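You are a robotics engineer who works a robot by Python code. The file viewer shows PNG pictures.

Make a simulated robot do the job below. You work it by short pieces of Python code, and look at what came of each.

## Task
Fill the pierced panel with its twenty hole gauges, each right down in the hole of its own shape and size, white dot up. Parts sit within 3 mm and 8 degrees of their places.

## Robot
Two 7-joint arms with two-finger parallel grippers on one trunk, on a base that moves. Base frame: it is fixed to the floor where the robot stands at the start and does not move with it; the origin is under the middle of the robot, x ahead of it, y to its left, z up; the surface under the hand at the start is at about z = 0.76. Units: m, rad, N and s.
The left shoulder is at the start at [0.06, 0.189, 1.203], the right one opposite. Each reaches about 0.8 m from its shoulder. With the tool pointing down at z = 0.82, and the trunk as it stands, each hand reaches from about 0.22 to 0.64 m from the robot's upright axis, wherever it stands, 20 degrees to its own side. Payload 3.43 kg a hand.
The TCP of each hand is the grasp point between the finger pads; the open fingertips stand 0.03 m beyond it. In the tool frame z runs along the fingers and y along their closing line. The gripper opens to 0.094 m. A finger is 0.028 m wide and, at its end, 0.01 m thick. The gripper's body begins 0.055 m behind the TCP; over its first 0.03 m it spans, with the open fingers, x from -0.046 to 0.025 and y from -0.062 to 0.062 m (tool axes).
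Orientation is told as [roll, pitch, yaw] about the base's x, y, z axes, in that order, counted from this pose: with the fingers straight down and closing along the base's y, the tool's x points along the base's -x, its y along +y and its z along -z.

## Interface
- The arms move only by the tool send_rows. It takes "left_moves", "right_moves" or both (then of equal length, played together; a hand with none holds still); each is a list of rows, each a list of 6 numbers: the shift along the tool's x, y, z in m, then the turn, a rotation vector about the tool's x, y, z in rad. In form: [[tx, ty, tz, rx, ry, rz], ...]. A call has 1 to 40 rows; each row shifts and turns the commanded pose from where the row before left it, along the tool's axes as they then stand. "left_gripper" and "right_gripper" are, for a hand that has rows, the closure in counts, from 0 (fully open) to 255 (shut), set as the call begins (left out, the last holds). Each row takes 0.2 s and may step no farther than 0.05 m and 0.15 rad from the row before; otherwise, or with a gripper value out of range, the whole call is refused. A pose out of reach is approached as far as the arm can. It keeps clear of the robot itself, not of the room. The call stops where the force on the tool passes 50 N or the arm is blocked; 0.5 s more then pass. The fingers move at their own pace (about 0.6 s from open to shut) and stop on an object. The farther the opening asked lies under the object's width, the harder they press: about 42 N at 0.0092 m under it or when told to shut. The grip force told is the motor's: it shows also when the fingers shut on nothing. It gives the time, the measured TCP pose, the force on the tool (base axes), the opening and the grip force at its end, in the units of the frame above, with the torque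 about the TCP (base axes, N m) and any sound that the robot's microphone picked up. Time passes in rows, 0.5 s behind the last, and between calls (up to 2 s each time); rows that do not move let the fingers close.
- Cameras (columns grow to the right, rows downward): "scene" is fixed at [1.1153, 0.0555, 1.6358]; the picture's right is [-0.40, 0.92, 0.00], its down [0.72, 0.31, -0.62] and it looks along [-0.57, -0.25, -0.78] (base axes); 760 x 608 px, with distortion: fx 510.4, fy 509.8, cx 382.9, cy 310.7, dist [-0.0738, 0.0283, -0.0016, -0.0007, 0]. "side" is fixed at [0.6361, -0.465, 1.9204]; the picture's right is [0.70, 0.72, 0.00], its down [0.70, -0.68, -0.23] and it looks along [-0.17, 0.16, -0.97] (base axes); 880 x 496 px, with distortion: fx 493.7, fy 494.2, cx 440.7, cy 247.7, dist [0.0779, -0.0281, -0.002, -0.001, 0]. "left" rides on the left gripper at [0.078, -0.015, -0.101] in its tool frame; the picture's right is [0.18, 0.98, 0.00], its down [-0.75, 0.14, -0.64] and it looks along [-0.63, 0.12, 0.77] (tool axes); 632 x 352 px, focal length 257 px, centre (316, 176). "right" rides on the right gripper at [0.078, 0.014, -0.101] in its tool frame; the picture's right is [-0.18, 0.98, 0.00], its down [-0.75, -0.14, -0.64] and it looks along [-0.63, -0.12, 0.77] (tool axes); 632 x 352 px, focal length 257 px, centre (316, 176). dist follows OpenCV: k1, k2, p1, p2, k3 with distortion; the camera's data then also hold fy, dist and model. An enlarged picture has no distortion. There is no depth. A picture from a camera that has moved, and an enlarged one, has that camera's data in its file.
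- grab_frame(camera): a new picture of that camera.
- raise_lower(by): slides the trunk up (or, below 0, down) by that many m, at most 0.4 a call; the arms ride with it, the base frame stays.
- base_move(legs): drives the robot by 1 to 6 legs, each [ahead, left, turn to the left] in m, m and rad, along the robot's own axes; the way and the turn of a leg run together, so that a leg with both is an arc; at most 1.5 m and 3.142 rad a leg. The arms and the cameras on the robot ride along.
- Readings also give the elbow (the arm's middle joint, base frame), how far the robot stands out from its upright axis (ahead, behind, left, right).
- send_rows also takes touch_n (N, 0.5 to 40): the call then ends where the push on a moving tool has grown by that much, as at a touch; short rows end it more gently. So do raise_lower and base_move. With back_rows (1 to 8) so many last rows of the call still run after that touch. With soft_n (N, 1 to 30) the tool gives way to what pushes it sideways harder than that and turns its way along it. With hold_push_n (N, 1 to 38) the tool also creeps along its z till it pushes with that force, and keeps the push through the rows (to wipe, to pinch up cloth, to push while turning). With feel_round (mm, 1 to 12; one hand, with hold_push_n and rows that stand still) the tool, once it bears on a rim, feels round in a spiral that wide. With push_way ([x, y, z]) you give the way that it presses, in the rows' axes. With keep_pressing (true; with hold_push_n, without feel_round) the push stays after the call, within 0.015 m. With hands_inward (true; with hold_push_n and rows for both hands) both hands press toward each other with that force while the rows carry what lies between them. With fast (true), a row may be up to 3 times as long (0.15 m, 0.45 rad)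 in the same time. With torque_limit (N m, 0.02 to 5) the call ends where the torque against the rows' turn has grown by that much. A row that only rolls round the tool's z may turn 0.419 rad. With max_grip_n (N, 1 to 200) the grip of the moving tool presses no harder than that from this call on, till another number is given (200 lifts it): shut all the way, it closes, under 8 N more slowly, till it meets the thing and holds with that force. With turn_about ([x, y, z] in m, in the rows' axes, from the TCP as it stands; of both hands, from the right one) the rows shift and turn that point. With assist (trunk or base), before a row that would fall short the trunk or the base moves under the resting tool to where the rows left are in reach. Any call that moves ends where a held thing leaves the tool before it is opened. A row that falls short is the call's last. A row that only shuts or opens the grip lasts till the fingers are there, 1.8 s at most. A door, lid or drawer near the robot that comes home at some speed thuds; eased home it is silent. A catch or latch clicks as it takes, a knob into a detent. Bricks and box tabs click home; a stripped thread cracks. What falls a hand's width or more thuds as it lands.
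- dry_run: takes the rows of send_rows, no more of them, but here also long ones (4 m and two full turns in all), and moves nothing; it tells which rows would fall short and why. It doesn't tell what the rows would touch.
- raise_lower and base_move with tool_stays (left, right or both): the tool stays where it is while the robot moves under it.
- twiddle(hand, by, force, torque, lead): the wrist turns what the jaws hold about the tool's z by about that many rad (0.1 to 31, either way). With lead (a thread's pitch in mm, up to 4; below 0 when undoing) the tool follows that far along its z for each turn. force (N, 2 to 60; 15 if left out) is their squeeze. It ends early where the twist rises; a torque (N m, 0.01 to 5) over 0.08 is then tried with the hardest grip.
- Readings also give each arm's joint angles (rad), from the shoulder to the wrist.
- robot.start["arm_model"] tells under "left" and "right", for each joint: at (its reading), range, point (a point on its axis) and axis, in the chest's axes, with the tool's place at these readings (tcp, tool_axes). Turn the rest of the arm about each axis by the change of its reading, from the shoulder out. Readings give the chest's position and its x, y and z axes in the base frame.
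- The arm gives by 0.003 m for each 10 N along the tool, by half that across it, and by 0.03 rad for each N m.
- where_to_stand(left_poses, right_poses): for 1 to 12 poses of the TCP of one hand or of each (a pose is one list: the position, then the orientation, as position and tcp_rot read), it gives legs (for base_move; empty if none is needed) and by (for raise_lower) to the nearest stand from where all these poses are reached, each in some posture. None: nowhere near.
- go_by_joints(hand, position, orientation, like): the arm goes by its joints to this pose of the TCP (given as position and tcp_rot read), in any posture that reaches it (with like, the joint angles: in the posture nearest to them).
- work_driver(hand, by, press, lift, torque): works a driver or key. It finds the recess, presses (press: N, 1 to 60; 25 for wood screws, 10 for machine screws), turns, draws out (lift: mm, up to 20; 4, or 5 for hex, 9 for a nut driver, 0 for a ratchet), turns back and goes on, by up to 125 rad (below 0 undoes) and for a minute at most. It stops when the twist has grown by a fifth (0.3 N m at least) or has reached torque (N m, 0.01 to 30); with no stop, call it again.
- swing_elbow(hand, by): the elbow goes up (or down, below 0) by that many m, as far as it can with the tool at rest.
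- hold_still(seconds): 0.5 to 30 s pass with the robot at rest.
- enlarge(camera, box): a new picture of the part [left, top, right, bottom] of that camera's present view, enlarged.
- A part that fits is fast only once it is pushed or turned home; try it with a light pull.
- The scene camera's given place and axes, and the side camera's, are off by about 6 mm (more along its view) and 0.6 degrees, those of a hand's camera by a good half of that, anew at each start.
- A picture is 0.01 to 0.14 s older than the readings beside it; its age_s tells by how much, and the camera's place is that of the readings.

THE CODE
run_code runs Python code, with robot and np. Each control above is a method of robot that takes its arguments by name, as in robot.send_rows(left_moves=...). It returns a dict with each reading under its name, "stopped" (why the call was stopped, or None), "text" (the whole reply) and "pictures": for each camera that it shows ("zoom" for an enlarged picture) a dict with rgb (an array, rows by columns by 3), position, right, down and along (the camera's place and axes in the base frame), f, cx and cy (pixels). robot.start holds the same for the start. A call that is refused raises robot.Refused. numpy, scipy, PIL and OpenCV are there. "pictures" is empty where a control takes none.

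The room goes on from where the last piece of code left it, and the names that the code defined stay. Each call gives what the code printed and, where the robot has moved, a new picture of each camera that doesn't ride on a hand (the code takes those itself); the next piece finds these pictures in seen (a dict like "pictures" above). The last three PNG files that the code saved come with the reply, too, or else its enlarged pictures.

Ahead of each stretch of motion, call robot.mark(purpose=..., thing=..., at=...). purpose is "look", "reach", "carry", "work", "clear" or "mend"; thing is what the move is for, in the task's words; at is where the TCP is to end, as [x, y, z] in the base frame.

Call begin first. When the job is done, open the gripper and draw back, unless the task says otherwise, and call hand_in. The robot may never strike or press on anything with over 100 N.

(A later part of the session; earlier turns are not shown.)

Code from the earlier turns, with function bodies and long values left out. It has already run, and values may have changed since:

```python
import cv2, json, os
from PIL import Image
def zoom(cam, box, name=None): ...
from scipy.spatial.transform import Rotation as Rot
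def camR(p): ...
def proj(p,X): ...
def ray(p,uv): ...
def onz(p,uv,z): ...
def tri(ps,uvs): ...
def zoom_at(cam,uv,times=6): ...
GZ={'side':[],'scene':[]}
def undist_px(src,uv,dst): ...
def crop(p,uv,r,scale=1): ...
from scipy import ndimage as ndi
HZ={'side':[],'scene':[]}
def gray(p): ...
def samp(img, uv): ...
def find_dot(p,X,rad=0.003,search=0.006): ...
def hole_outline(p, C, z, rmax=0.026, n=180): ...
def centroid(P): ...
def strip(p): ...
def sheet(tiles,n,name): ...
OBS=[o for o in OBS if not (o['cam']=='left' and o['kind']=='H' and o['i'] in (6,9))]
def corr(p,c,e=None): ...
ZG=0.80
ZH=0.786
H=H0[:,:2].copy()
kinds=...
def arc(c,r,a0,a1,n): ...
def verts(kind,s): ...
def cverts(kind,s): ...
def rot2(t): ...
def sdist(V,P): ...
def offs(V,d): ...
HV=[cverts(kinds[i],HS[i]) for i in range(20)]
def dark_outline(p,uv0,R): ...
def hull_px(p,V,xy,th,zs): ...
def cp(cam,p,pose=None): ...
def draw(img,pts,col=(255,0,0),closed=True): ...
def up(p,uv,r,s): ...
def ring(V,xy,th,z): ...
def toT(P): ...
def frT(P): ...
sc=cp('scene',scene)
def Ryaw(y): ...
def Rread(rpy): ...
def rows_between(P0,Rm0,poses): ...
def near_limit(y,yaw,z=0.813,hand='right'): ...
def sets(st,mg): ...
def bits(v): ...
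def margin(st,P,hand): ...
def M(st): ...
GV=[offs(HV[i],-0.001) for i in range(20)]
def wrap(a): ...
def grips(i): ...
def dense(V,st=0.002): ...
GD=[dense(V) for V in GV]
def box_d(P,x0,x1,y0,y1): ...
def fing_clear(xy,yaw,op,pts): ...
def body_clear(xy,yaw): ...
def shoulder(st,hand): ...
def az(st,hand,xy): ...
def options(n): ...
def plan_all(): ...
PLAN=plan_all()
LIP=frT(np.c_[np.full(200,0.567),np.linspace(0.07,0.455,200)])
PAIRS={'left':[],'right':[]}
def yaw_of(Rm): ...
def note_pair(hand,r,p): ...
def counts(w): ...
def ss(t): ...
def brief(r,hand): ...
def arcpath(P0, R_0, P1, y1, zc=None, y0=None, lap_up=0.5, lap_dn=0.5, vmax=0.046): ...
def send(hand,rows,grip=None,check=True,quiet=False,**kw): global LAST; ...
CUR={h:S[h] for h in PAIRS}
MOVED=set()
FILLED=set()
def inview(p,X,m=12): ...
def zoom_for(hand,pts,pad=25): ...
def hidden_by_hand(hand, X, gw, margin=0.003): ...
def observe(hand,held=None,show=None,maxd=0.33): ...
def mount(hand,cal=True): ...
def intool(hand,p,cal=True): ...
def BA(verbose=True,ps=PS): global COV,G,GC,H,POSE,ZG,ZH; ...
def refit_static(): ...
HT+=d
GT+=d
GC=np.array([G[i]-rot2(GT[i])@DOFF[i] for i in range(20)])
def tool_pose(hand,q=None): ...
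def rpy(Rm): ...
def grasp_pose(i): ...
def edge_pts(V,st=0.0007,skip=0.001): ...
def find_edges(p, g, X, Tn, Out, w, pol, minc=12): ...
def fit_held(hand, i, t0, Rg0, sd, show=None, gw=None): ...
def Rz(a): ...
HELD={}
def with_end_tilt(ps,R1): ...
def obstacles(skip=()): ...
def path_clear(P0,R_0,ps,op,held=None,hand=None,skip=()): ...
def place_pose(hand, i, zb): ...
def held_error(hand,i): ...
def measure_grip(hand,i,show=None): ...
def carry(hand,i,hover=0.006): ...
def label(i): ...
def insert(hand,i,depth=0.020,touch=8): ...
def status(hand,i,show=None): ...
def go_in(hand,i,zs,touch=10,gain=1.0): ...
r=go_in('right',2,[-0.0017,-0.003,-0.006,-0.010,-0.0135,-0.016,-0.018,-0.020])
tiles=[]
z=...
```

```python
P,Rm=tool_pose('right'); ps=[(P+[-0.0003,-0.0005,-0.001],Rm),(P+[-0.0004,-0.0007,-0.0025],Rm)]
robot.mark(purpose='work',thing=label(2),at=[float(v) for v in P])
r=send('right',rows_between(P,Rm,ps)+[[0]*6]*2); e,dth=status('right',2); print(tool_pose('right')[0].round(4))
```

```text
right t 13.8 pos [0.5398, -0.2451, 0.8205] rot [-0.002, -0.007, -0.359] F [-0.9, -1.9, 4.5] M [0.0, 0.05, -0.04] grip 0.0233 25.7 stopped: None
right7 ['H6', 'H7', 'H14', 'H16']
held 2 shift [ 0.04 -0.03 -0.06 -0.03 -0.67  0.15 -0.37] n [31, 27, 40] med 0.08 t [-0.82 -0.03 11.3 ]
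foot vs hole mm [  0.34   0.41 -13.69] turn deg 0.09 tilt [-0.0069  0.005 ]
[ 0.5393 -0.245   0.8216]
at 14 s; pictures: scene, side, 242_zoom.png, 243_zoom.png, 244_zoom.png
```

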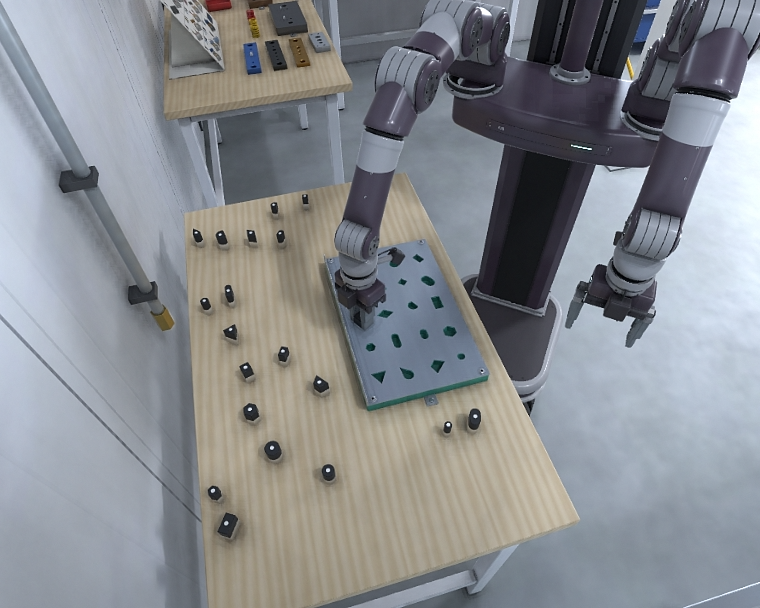

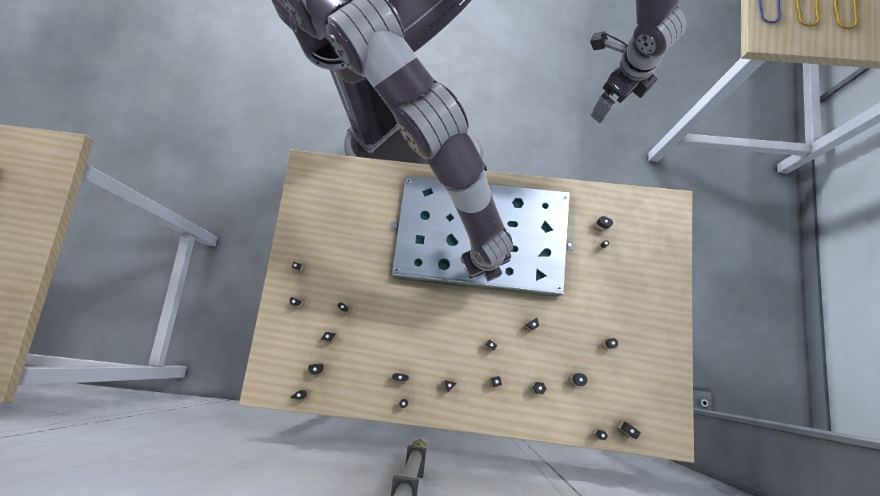

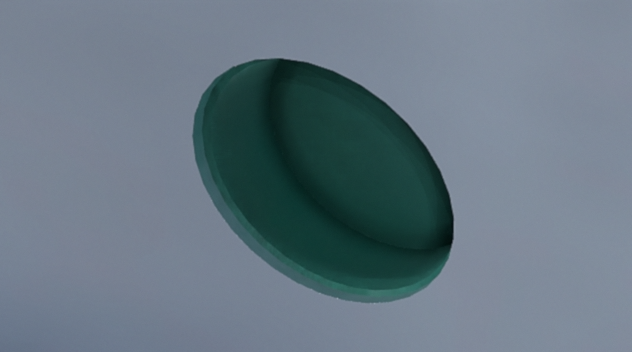

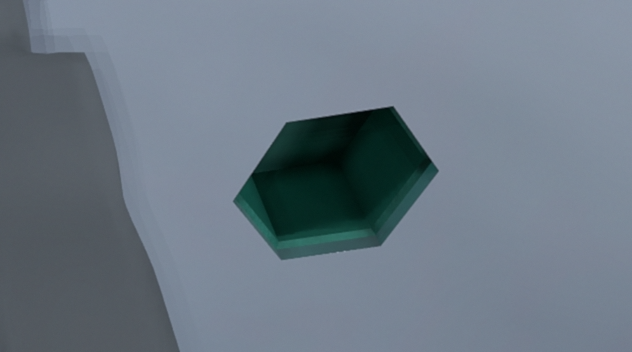

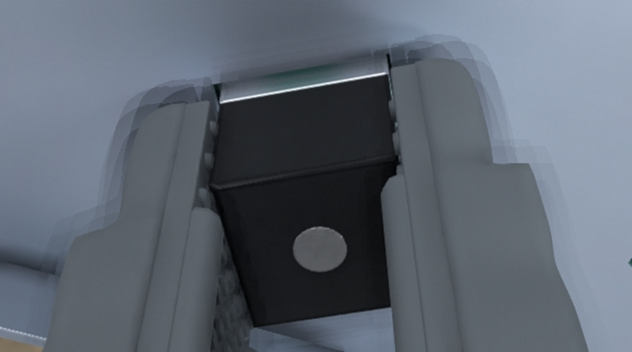

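```python
def ortho(p,c,z,r=0.03,st=0.0003):
    a=np.arange(-r,r,st); X,Y=np.meshgrid(a,a); P=np.stack([X+c[0],Y+c[1],np.full(X.shape,z)],-1)
    uv=proj(p,P.reshape(-1,3)).reshape(X.shape+(2,)); return samp(gray(p),uv),uv
zs_=np.arange(0.755,0.768,0.00025)
for i in (7,9,10,11,13,14,15,8):
    a,b=cp('side',GZ['side'][i]),cp('scene',GZ['scene'][i]); sc_=[]; mk=None
    for z in [0.761]+list(zs_):
        (A,ua),(B,ub)=ortho(a,GC[i],z,0.04),ortho(b,GC[i],z,0.04)
        if mk is None:
            mk=np.ones(A.shape,bool)
            for p,u in ((a,ua),(b,ub)):
                for j in range(20): mk&=(sdist(hull_px(p,GV[j],GC[j],GT[j],[ZG,ZG-.043]),u.reshape(-1,2))>16).reshape(A.shape)
            continue
        A=ndi.gaussian_filter(A,1.5)-ndi.gaussian_filter(A,5); B=ndi.gaussian_filter(B,1.5)-ndi.gaussian_filter(B,5); m2=ndi.binary_erosion(mk,iterations=8)
        sc_.append(np.corrcoef(A[m2],B[m2])[0,1])
    print(i,'gauge height mm',round((ZG-zs_[np.argmax(sc_)])*1000,2),round(max(sc_),2))
tiles=[]
for i in (2,13,17):
    p=cp('scene',HZ['scene'][i]); q=up(p,proj(p,np.r_[H[i],ZH])[0],58,4); q['rgb']=np.clip(q['rgb'].astype(float)*2.5,0,255).astype(np.uint8); t=q['rgb'].copy()
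    for d,z,col in ((0.0006,.014,(255,255,0)),(0.0006,.016,(255,0,255))):
        for u in proj(q,ring(offs(HV[i],-d),H[i],HT[i],ZH-z)): cv2.circle(t,tuple(np.round(u-.5).astype(int)),2,col,-1)
    tiles.append(t)
sheet(tiles,3,'t.png')
```

```text
7 gauge height mm 42.35 0.83
9 gauge height mm 42.1 0.79
10 gauge height mm 42.1 0.82
11 gauge height mm 42.1 0.81
13 gauge height mm 41.85 0.84
14 gauge height mm 41.85 0.85
15 gauge height mm 42.1 0.86
8 gauge height mm 42.85 0.73
at 14 s; pictures: t.png
```

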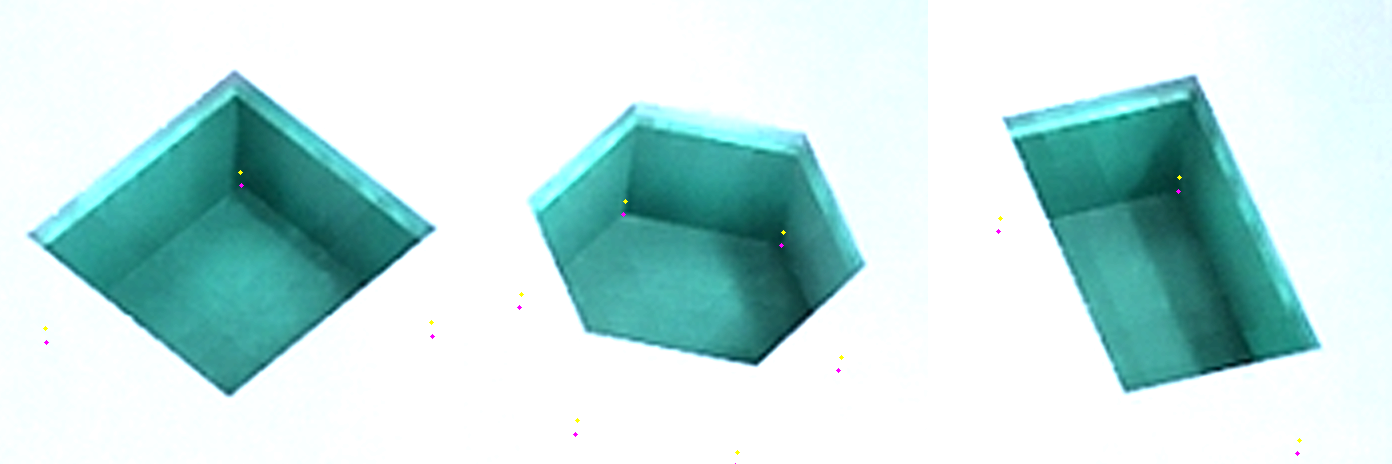

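```python
SEAT=-0.0138
P,Rm=tool_pose('right')
CMD={'right':[P+[0.0001,0.0003,-0.002],Rread([-0.002,-0.005,-0.360])]}; NK={'right':2,'left':0}; TRACK=[]
def run(hand,ps,grip=None,still=0,**kw):
    P,Rm=CMD[hand]; rows=rows_between(P,Rm,ps)+[[0.]*6]*still
    r=send(hand,rows,grip,check=len(ps)>0 and 'touch_n' not in kw,**kw)
    if ps: CMD[hand]=[np.array(ps[-1][0]),ps[-1][1]]
    return r
def locate(hand,held=None,free=True,tag='',show=None):
    pid=observe(hand,held=held,show=show); BA(False); P,Rm=tool_pose(hand); C,Rc=CMD[hand]
    e=P-C; er=Rot.from_matrix(Rm@Rc.T).as_rotvec(); TRACK.append((hand,tag,e,er,P))
    print(' ',tag,'measured-commanded mm',(e*1000).round(2),'mrad',(er*1000).round(1))
    if free:
        NK[hand]+=1; k=max(1/NK[hand],0.15); CMD[hand]=[C+e*0.5,Rot.from_rotvec(er*k).as_matrix()@Rc]
    return P,Rm
def obstacles(skip=()):
    out=[np.c_[LIP,np.full(len(LIP),ZH+0.017)],np.c_[LIP+frT([0.003,0]),np.full(len(LIP),ZH+0.017)]]
    for j in range(20):
        if j in skip: continue
        if j in FILLED: out.append(ring(np.vstack([GD[j],[0,0]]),H[j],HT[j],ZH+0.0265))
        elif j not in MOVED: out.append(ring(np.vstack([GD[j],[0,0]]),GC[j],GT[j],ZG))
    return np.vstack(out)
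OPEN={}
def release(hand,i,nxt=None):
    op=PLAN[i]['w']+0.010
    if nxt is not None: op=max(op,PLAN[nxt]['w']+0.013)
    P,Rm=tool_pose(hand); c=path_clear(P,Rm,[(P,Rm)],op,skip=(i,))[0]; print('open to',round(op,4),'room',round(c,4))
    assert c>0.003
    robot.mark(purpose='clear',thing=label(i),at=[float(v) for v in P])
    r=run(hand,[],counts(op),still=1); OPEN[hand]=op; FILLED.add(i); HELD[hand]=None; return r
def reach(hand,i,y0=None,op=None,zmin=0.858):
    P,Rm=CMD[hand]; tgt,y=grasp_pose(i); g=None
    if op is not None: OPEN[hand]=op; g=counts(op)
    op=OPEN[hand]; st=path_clear(P,Rm,[(P,Rm)],op); end=path_clear(tgt,Ryaw(y),[(tgt,Ryaw(y))],op)
    for lu,ld in sorted([(a,b) for a in (.7,.55,.4,.25,.1) for b in (.7,.55,.4,.25,.1)],key=lambda q:-q[0]-q[1]):
        ps=arcpath(P,Rm,tgt,y,max(zmin,P[2]),y0=y0,lap_up=lu,lap_dn=ld); n=len(ps)//2
        a=path_clear(P,Rm,ps[:n],op); b=path_clear(*ps[n-1],ps[n:],op)
        low=[np.linalg.norm(q[0][:2]-tgt[:2]) for q in ps[n:] if q[0][2]<ZG+0.03+0.010]
        if a[0]>min(0.012,st[0]-.0007) and b[0]>min(0.012,end[0]-.0007) and max(low)<0.003 and min(a[1],b[1])>min(.02,end[1]-.002): break
    else: raise RuntimeError(('no clear path',a,b,st,end))
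    print('reach rows',len(ps),'laps',lu,ld,'clear',np.round([a[0],b[0],min(a[1],b[1])],4))
    robot.mark(purpose='reach',thing=label(i),at=[float(v) for v in tgt])
    r=run(hand,ps,g); assert r['stopped'] is None
    P,Rm=locate(hand,tag='reach'); e=Rm.T@(P-grasp_pose(i)[0]); print('  off the grasp, tool axes mm',(e*1000).round(2),'yaw',round(wrap(yaw_of(Rm)-y),4)); return e
release('right',2,0); e=reach('right',0,y0=PLAN[2]['yh'])
z=zoom('right',[240,70,400,190],'z1.png')
```

```text
open to 0.0338 room 0.0104
right t 14.8 pos [0.5395, -0.2452, 0.8205] rot [-0.001, -0.003, -0.358] F [0.2, 0.0, -0.5] M [-0.01, -0.01, 0.04] grip 0.0344 0.1 stopped: None
reach rows 19 laps 0.55 0.55 clear [0.004  0.01   0.2857]
right t 19.1 pos [0.2337, -0.5512, 0.8143] rot [0.001, 0.002, 0.473] F [-0.4, 0.0, 0.0] M [-0.02, -0.04, 0.01] grip 0.0344 0.1 stopped: None
right8 ['G0']
  reach measured-commanded mm [-2.23 -0.63  2.04] mrad [-0.7  3.  -4.1]
  off the grasp, tool axes mm [ 2.09  0.65 -2.25] yaw -0.0041
at 19 s; pictures: scene, side, z1.png
```

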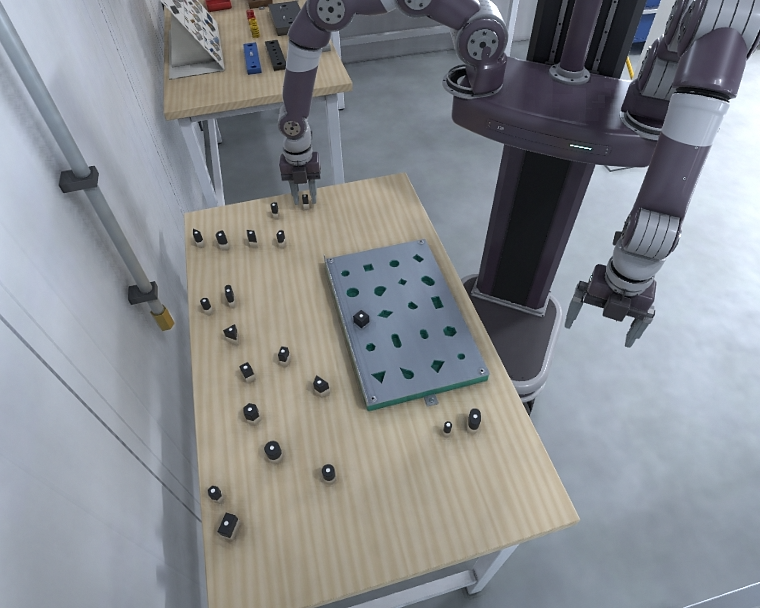

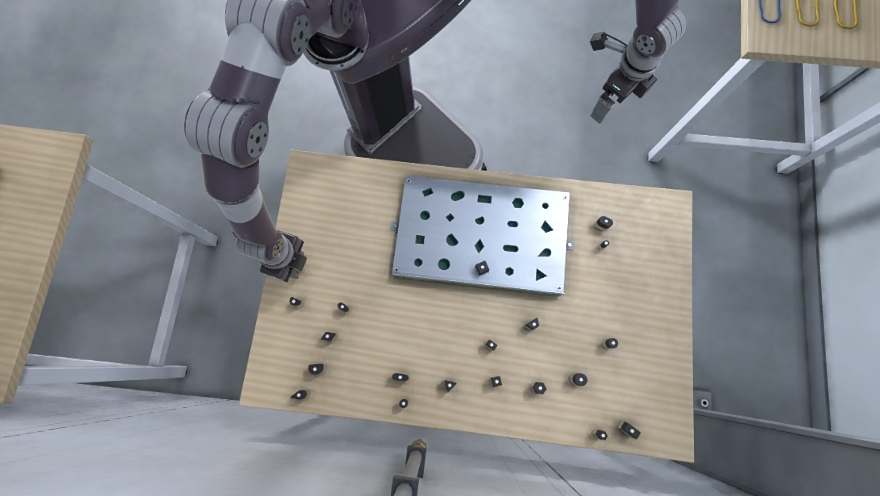

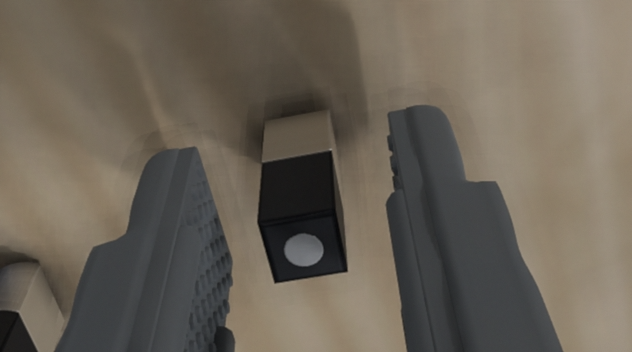

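```python
HELD0={}
def grip(hand,i,show=None):
    r=run(hand,[],255,still=1,max_grip_n=30); MOVED.add(i)
    assert abs(r[hand+'_grip_width']-PLAN[i]['w'])<0.003,'width'
    qa=PAIRS[hand][-2]; P,Rm=locate(hand,tag='grip'); Pa,Ra=tool_pose(hand,qa); o=PLAN[i]; th=GT[i]
    P=np.r_[P[:2],(P[2]+Pa[2])/2]
    if kinds[i] not in ('circ','drop'): th=GT[i]+wrap(yaw_of(Rm)+np.pi/2-o['f']-GT[i])
    t0=Rm.T@(np.r_[GC[i],ZG]-P); t0[1]=(Rm.T@np.r_[-rot2(th)@o['c'],0])[1]; Rg=Rm.T@Rz(th); Rg=Rot.from_rotvec([-Rg[1,2],0,0]).as_matrix()@Rg
    HELD[hand]=fit_held(hand,i,t0,Rg,[2,2,0.5,2,2,60 if kinds[i]!='circ' else 1],show); HELD0[hand]=HELD[hand]
def refit(hand,i,show=None,sz=0.3):
    HELD[hand]=fit_held(hand,i,*HELD0[hand],[1,1,sz,2,2,20 if kinds[i]!='circ' else 1],show)
    e,dth,tl=held_error(hand,i); print('  foot vs hole mm',(e*1000).round(2),'turn deg',round(np.degrees(dth),2),'tilt',tl.round(4)); return e,dth
def carry(hand,i,hover=0.008,still=2,show=None):
    P,Rm=CMD[hand]; tgt,Rt,y=place_pose(hand,i,ZH+hover); o=PLAN[i]
    end=path_clear(tgt,Rt,[(tgt,Rt)],o['w'],i,hand); st=path_clear(P,Rm,[(P,Rm)],o['w'],i,hand)
    for lu,ld in sorted([(a,b) for a in (.7,.55,.4,.25,.1) for b in (.7,.55,.4,.25,.1)],key=lambda q:-q[0]-q[1]):
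        ps=with_end_tilt(arcpath(P,Rm,tgt,y,0.880,y0=o['yp'],lap_up=lu,lap_dn=ld),Rt); c=path_clear(P,Rm,ps,o['w'],i,hand)
        if c[0]>min(0.016,end[0]-.001,st[0]-.001) and c[1]>min(.02,st[1]-.002) and c[2]>hover-.001: break
    else: raise RuntimeError(('no clear path',c))
    print('carry rows',len(ps),'laps',lu,ld,'clear',np.round(c,3))
    robot.mark(purpose='carry',thing=label(i),at=[float(v) for v in tgt])
    r=run(hand,ps,still=still); assert r['stopped'] is None
    C0=CMD[hand][0].copy(); P,Rm=locate(hand,held=i,tag='hover',show=show and 't2.png'); return refit(hand,i,show)
grip('right',0); e,dth=carry('right',0,show='t.png')
Image.fromarray(CUR['right']['rgb']).resize((1264,704)).save('r.png')
```

```text
right t 20.0 pos [0.2333, -0.5485, 0.8134] rot [0.006, 0.004, 0.475] F [0.8, 0.3, 0.0] M [0.0, 0.01, 0.01] grip 0.0133 20.3 stopped: None
right9 ['G1']
  grip measured-commanded mm [-0.48  0.52 -0.37] mrad [ 4.3  6.2 -2.1]
held 0 shift [-0.88 -0.   -0.15  0.04 -0.05  2.77 -0.19] n [14, 10, 28] med 0.16 t [-2.22 -0.   12.38]
carry rows 17 laps 0.7 0.7 clear [0.054 0.313 0.008]
right t 24.5 pos [0.3966, -0.2117, 0.8438] rot [-0.005, 0.005, -0.102] F [-0.5, 1.0, -0.3] M [0.01, 0.01, 0.04] grip 0.0132 24.8 stopped: None
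right10 ['H1', 'H8', 'H11', 'H13', 'H15', 'H17', 'H18']
  hover measured-commanded mm [ 0.63 -0.22 -0.8 ] mrad [-5.2  2.5 -0. ]
held 0 shift [ 0.03 -0.   -0.06 -0.   -0.06 -4.47 -0.89] n [14, 10, 27] med 0.1 t [-2.190e+00 -1.000e-02  1.232e+01]
  foot vs hole mm [ 0.29 -0.44  7.25] turn deg 0.28 tilt [0.0024 0.0052]
at 25 s; pictures: scene, side, t2.png, t.png, r.png
```

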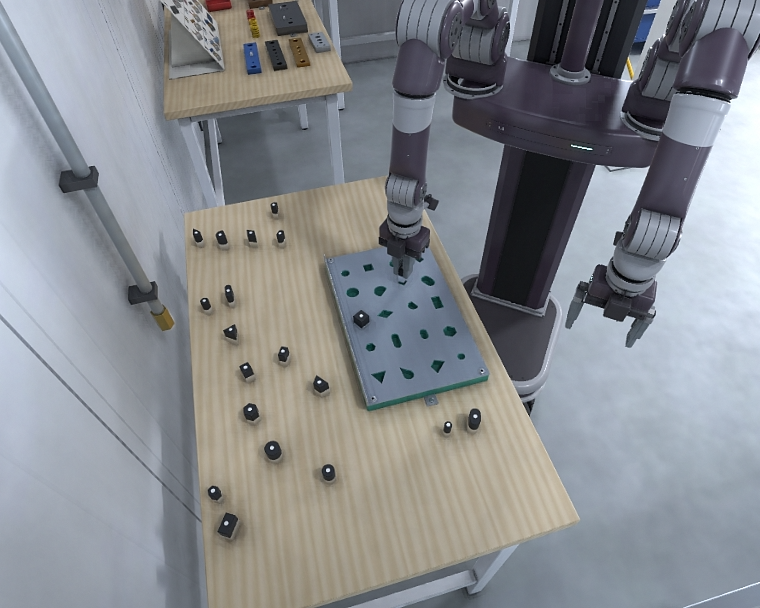

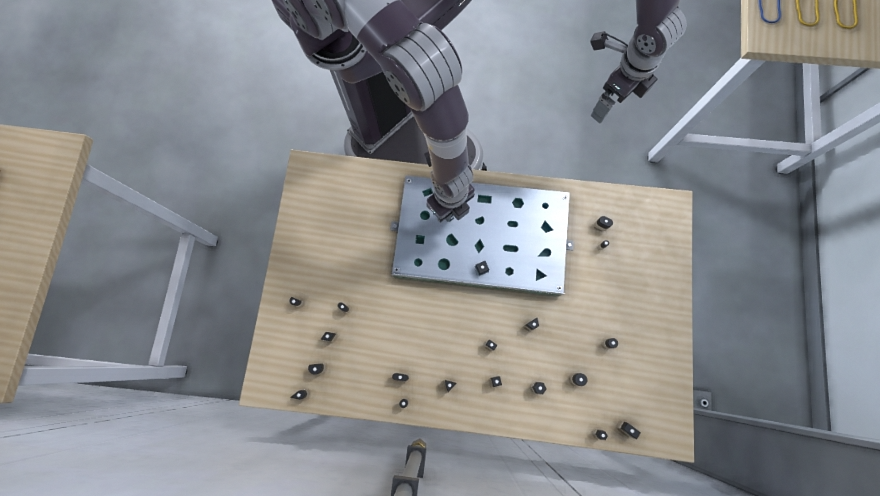

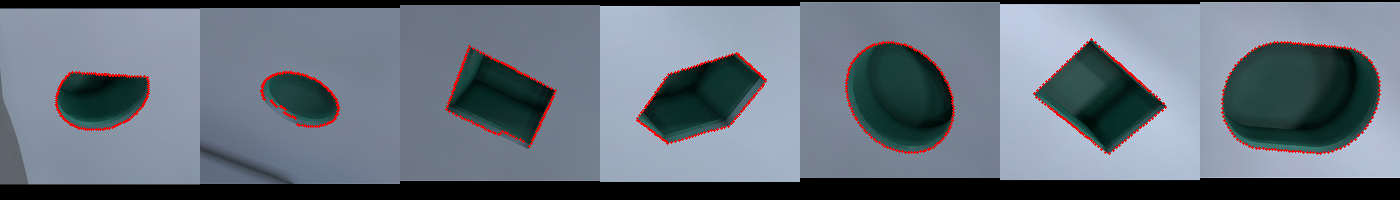

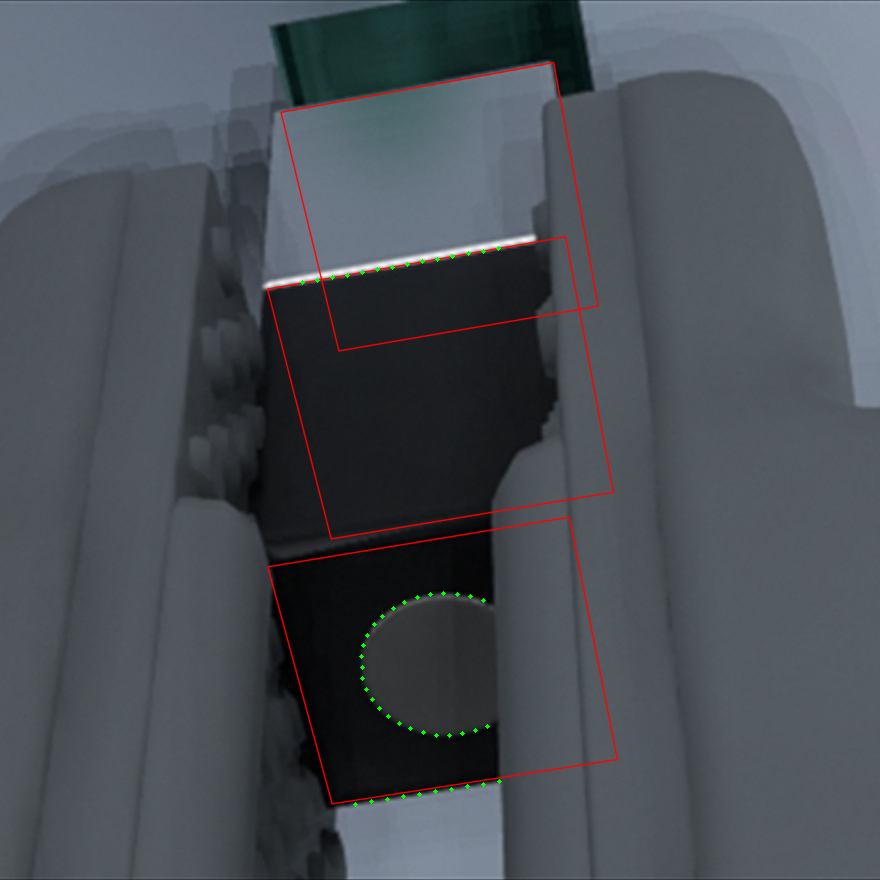

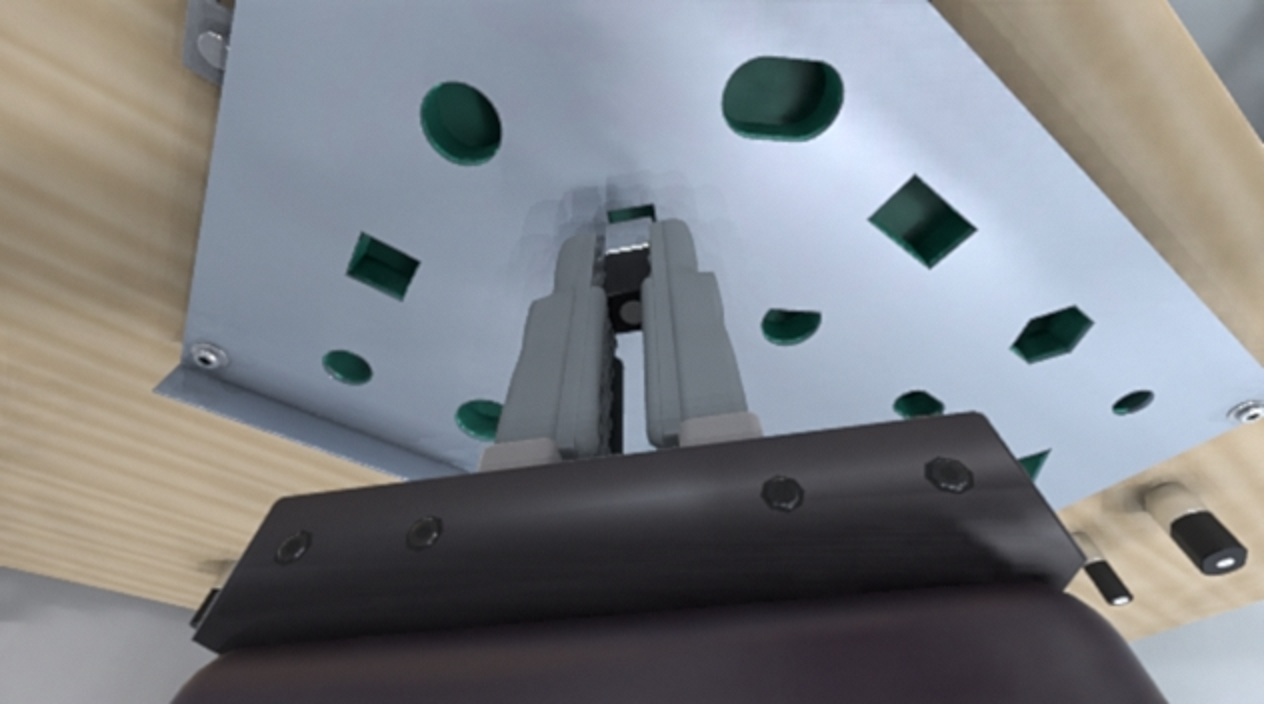

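```python
def insert(hand,i,e,dth,touch=12,gain=0.8,over=0.002,show=None):
    P,Rm=CMD[hand]; h=e[2]; R1=Rz(-dth*(0.5 if abs(dth)<0.01 else 1))@Rm; ps=[]
    zs=[z for z in (h-0.0015,0.003,-0.001,-0.0055,-0.010,-0.013) if z<h-0.001]+[SEAT-over]
    if h<0.003: zs=[h]+zs
    for z,s in zip(zs,[0.7 if h>0.003 else 1]+[1]*9): ps.append((P+np.r_[-gain*s*e[:2],z-h],R1))
    robot.mark(purpose='carry',thing=label(i),at=[float(v) for v in place_pose(hand,i,ZH+SEAT)[0]])
    r=run(hand,ps,touch_n=touch); Pm,_=locate(hand,held=i,free=False,tag='seat')
    if r['stopped']: CMD[hand][0][2]=Pm[2]-0.0005
    return refit(hand,i,show,sz=0.6)
e,dth=insert('right',0,e,dth,show='t.png')
```

```text
right t 26.2 pos [0.3965, -0.211, 0.8214] rot [-0.005, 0.005, -0.102] F [-0.7, 1.6, 8.1] M [0.03, 0.02, 0.02] grip 0.0132 24.5 stopped: None
right11 ['H1', 'H8', 'H11', 'H15', 'H17', 'H18']
  seat measured-commanded mm [ 0.08 -0.37  1.09] mrad [-3.4 -0.2  2.1]
held 0 shift [ 0.12  0.01 -0.14  0.05 -0.12 -3.22 -0.77] n [14, 10, 29] med 0.1 t [-2.1   0.   12.23]
  foot vs hole mm [ -0.1   -0.32 -14.22] turn deg 0.19 tilt [0.0002 0.0045]
at 26 s; pictures: scene, side, t.png
```

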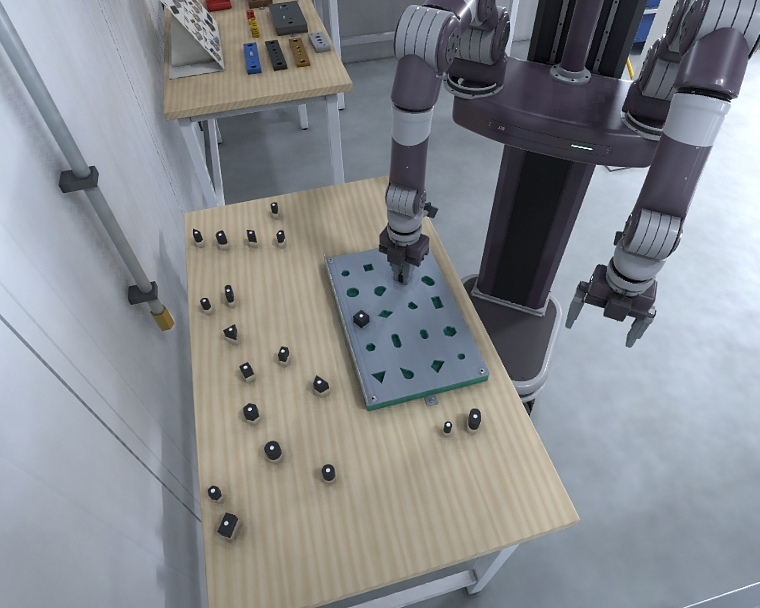

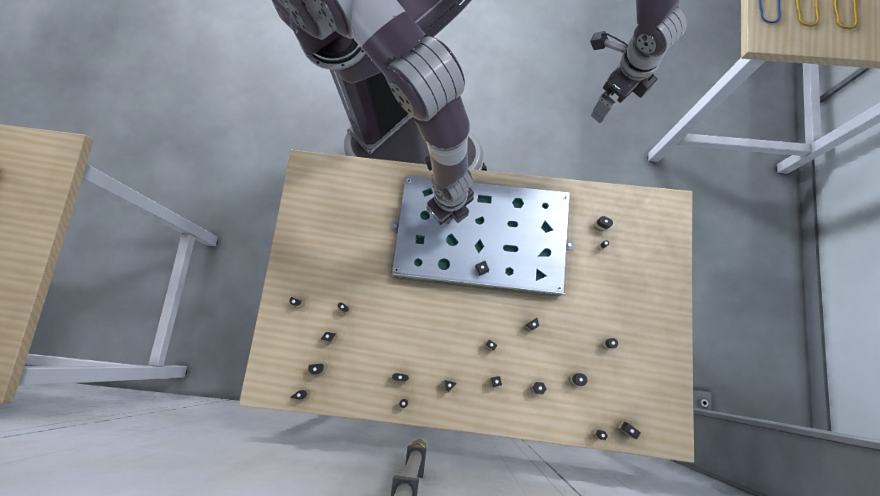

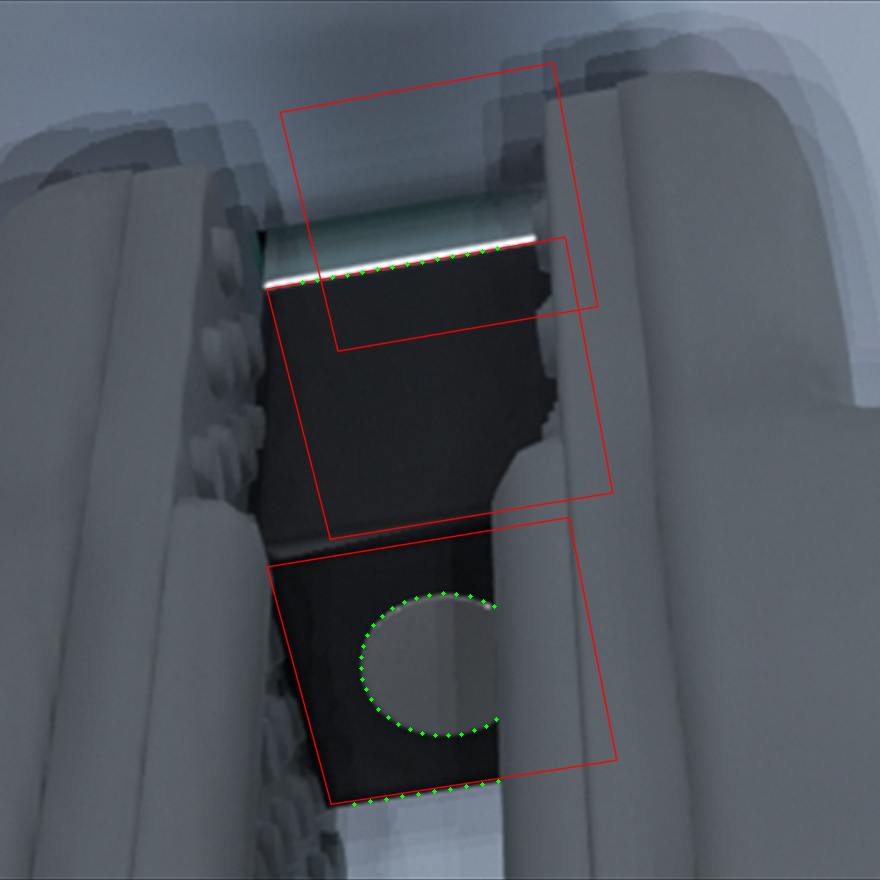

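```python
def fetch(hand,prev,i,show='t.png'):
    release(hand,prev,i); e=reach(hand,i,y0=PLAN[prev]['yh'])
    assert abs(e[0])<0.004 and abs(e[1])<0.0025 and abs(e[2])<0.003,'off'
    grip(hand,i); return carry(hand,i,show=show)
e,dth=fetch('right',0,1)
```

```text
open to 0.0286 room 0.1182
right t 27.2 pos [0.3987, -0.2103, 0.8211] rot [-0.006, 0.008, -0.102] F [-0.3, 0.0, 0.2] M [-0.02, -0.02, 0.0] grip 0.0289 0.0 stopped: None
reach rows 18 laps 0.55 0.55 clear [0.007  0.0063 0.2273]
right t 31.8 pos [0.2965, -0.6085, 0.8091] rot [0.003, -0.001, 0.418] F [0.8, 0.0, 0.5] M [-0.04, 0.01, 0.01] grip 0.0289 0.0 stopped: None
right12 ['G1']
  reach measured-commanded mm [-0.04 -0.97 -2.78] mrad [ 4.3  1.4 -0.1]
  off the grasp, tool axes mm [ 0.39 -0.72  2.68] yaw -0.0001
right t 33.2 pos [0.2964, -0.6088, 0.811] rot [0.003, 0.0, 0.418] F [0.5, 0.6, 0.2] M [0.0, -0.02, -0.02] grip 0.0148 24.7 stopped: None
right13 []
  grip measured-commanded mm [ 0.64 -1.33 -0.57] mrad [ 1.2  1.6 -1.1]
held 1 shift [ 3.000e-01 -6.000e-02 -1.700e-01 -2.000e-02 -1.300e-01  2.321e+01
 -0.000e+00] n [18, 16, 36] med 0.14 t [0.19 0.82 8.57]
carry rows 18 laps 0.7 0.7 clear [0.029 0.226 0.008]
right t 37.5 pos [0.4549, -0.1656, 0.8376] rot [0.003, -0.001, 1.225] F [0.3, 0.5, -0.2] M [0.01, -0.02, 0.01] grip 0.0148 25.2 stopped: None
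right14 ['H4', 'H7', 'H16', 'H18']
  hover measured-commanded mm [-0.06  0.42 -0.85] mrad [ 2.9  3.2 -2.5]
held 1 shift [ 0.12  0.09 -0.02  0.36 -0.23  3.56 -0.06] n [18, 14, 38] med 0.21 t [0.31 0.91 8.55]
  foot vs hole mm [-0.23  0.35  7.2 ] turn deg -0.36 tilt [ 0.0028 -0.003 ]
at 37 s; pictures: scene, side, t2.png, t.png
```

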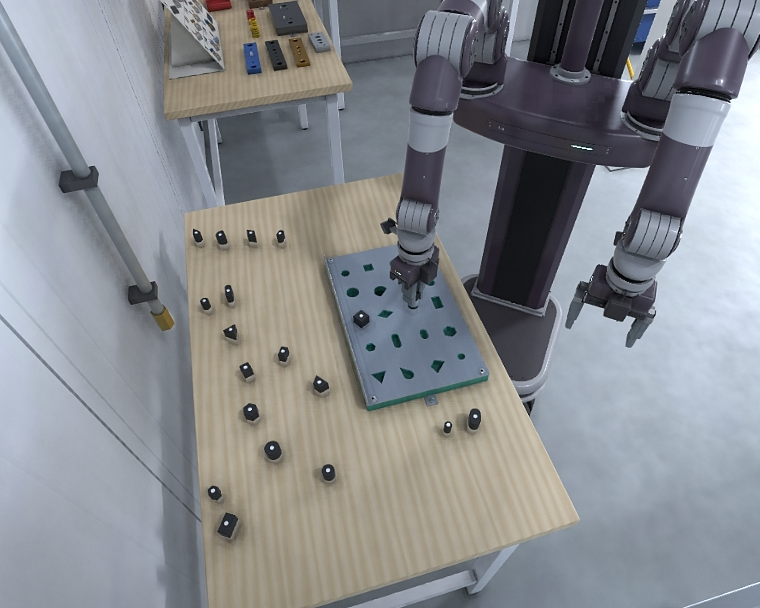

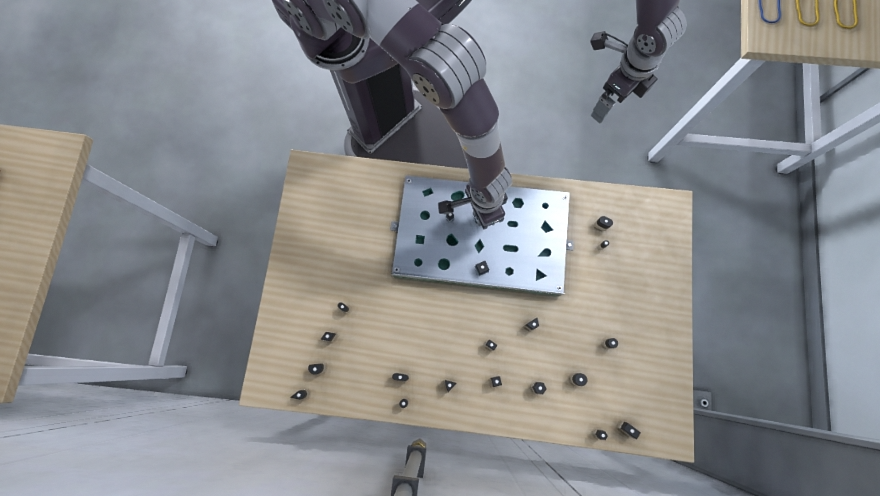

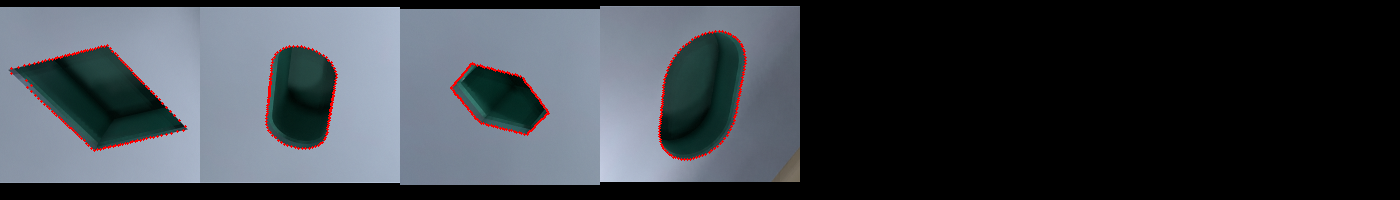

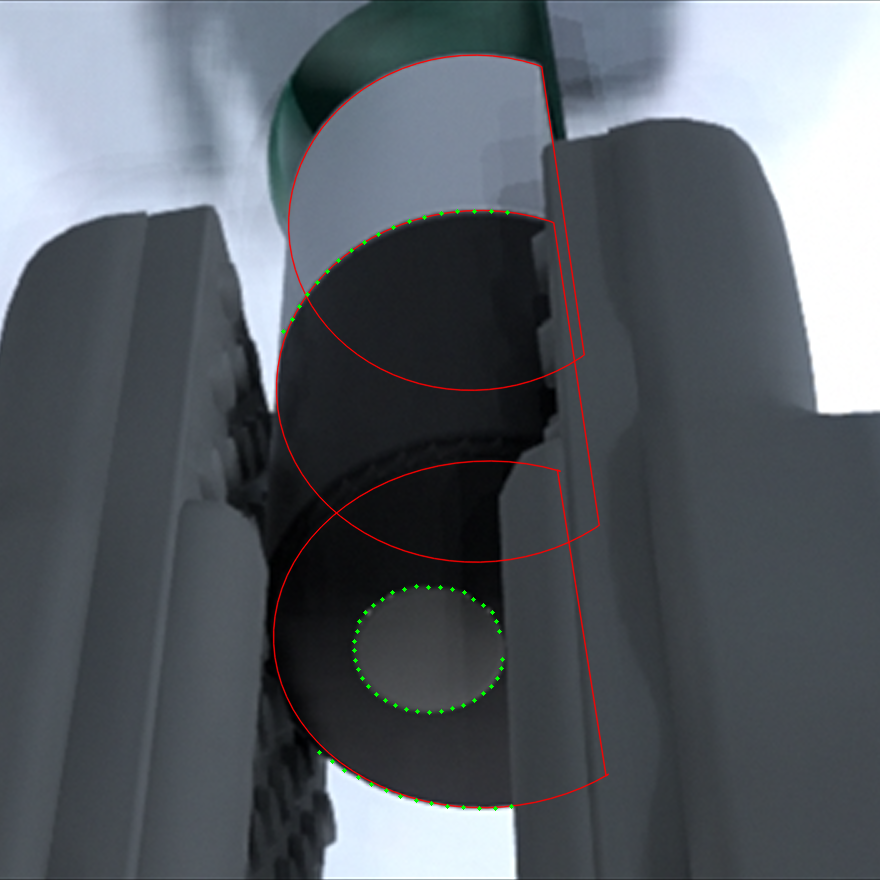

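```python
def skew(v): return np.array([[0,-v[2],v[1]],[v[2],0,-v[0]],[-v[1],v[0],0]])
KP={'right':np.diag([.0006]*3+[.003]*3)**2}
def run(hand,ps,grip=None,still=0,**kw):
    P,Rm=CMD[hand]; rows=rows_between(P,Rm,ps)+[[0.]*6]*still
    r=send(hand,rows,grip,check=len(ps)>0 and 'touch_n' not in kw,**kw)
    if ps:
        CMD[hand]=[np.array(ps[-1][0]),ps[-1][1]]; F=np.eye(6); F[:3,3:]=-skew(CMD[hand][0]-P)
        KP[hand]=F@KP[hand]@F.T+np.diag([.0002]*3+[.0003]*3)**2
    return r
def locate(hand,held=None,free=True,tag='',show=None):
    pid=observe(hand,held=held,show=show); BA(False); P,Rm=tool_pose(hand); C,Rc=CMD[hand]
    e=P-C; er=Rot.from_matrix(Rm@Rc.T).as_rotvec(); TRACK.append((hand,tag,e,er,P))
    print(' ',tag,'measured-commanded mm',(e*1000).round(2),'mrad',(er*1000).round(1))
    if free:
        sp=0.0005 if tag=='hover' else 0.001
        K=KP[hand]@np.linalg.inv(KP[hand]+np.diag([sp]*3+[.004,.004,.003])**2); d=K@np.r_[e,er]; KP[hand]=(np.eye(6)-K)@KP[hand]
        CMD[hand]=[C+d[:3],Rot.from_rotvec(d[3:]).as_matrix()@Rc]
    return P,Rm
def yaw_sd(i): return {'circ':1,'D':4,'slot':6,'drop':60}.get(kinds[i],12)
def grip(hand,i,show=None):
    r=run(hand,[],255,still=1,max_grip_n=30); MOVED.add(i)
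    assert abs(r[hand+'_grip_width']-PLAN[i]['w'])<0.003,'width'
    qa=PAIRS[hand][-2]; P,Rm=locate(hand,tag='grip'); Pa,Ra=tool_pose(hand,qa); o=PLAN[i]; th=GT[i]
    P=np.r_[P[:2],(P[2]+Pa[2])/2]
    if kinds[i] not in ('circ','drop'): th=GT[i]+wrap(yaw_of(Rm)+np.pi/2-o['f']-GT[i])
    t0=Rm.T@(np.r_[GC[i],ZG]-P); t0[1]=(Rm.T@np.r_[-rot2(th)@o['c'],0])[1]; Rg=Rm.T@Rz(th); Rg=Rot.from_rotvec([-Rg[1,2],0,0]).as_matrix()@Rg
    HELD[hand]=fit_held(hand,i,t0,Rg,[2,2,0.5,2,2,yaw_sd(i)],show); HELD0[hand]=HELD[hand]
def refit(hand,i,show=None,sz=0.3):
    HELD[hand]=fit_held(hand,i,*HELD0[hand],[1,1,sz,2,2,min(20,yaw_sd(i))],show)
    e,dth,tl=held_error(hand,i); print('  foot vs hole mm',(e*1000).round(2),'turn deg',round(np.degrees(dth),2),'tilt',tl.round(4)); return e,dth
t,Rg=HELD0['right']; HELD0['right']=(t,Rot.from_rotvec([0,0,-0.0232]).as_matrix()@Rg)
e,dth=refit('right',1)
def insert(hand,i,e,dth,touch=12,gain=0.8,over=0.0015,show=None):
    P,Rm=CMD[hand]; h=e[2]; R1=Rz(-dth*(0.5 if abs(dth)<0.01 else 1))@Rm; ps=[]
    zs=[z for z in (h-0.0015,0.003,-0.001,-0.0055,-0.010,-0.013) if z<h-0.001]+[SEAT-over]
    if h<0.003: zs=[h]+zs
    for z,s in zip(zs,[0.7 if h>0.003 else 1]+[1]*9): ps.append((P+np.r_[-gain*s*e[:2],z-h],R1))
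    robot.mark(purpose='carry',thing=label(i),at=[float(v) for v in place_pose(hand,i,ZH+SEAT)[0]])
    r=run(hand,ps,touch_n=touch); Pm,_=locate(hand,held=i,free=False,tag='seat')
    if r['stopped']: CMD[hand][0][2]=Pm[2]-0.0005; KP[hand][2,2]+=0.0015**2
    return refit(hand,i,show,sz=0.6)
e,dth=insert('right',1,e,dth,show='t.png')
```

```text
held 1 shift [ 0.03  0.07  0.13 -0.02 -1.13  0.57 -0.09] n [17, 15, 38] med 0.21 t [0.22 0.89 8.7 ]
  foot vs hole mm [-0.19  0.47  7.05] turn deg 1.14 tilt [ 0.0029 -0.004 ]
right t 39.1 pos [0.456, -0.1648, 0.8199] rot [0.005, 0.001, 1.207] F [-0.8, -0.3, 3.1] M [-0.01, 0.11, -0.02] grip 0.0148 25.5 stopped: None
right15 ['H4', 'H7', 'H16', 'H18']
  seat measured-commanded mm [0.17 0.6  1.61] mrad [ 1.9  4.7 -0.2]
held 1 shift [ 0.12  0.03  0.16  0.03 -0.53  0.38 -0.08] n [17, 14, 39] med 0.15 t [0.3  0.85 8.73]
  foot vs hole mm [  0.29   0.31 -13.3 ] turn deg 0.1 tilt [ 0.005  -0.0028]
at 39 s; pictures: scene, side, t.png
```

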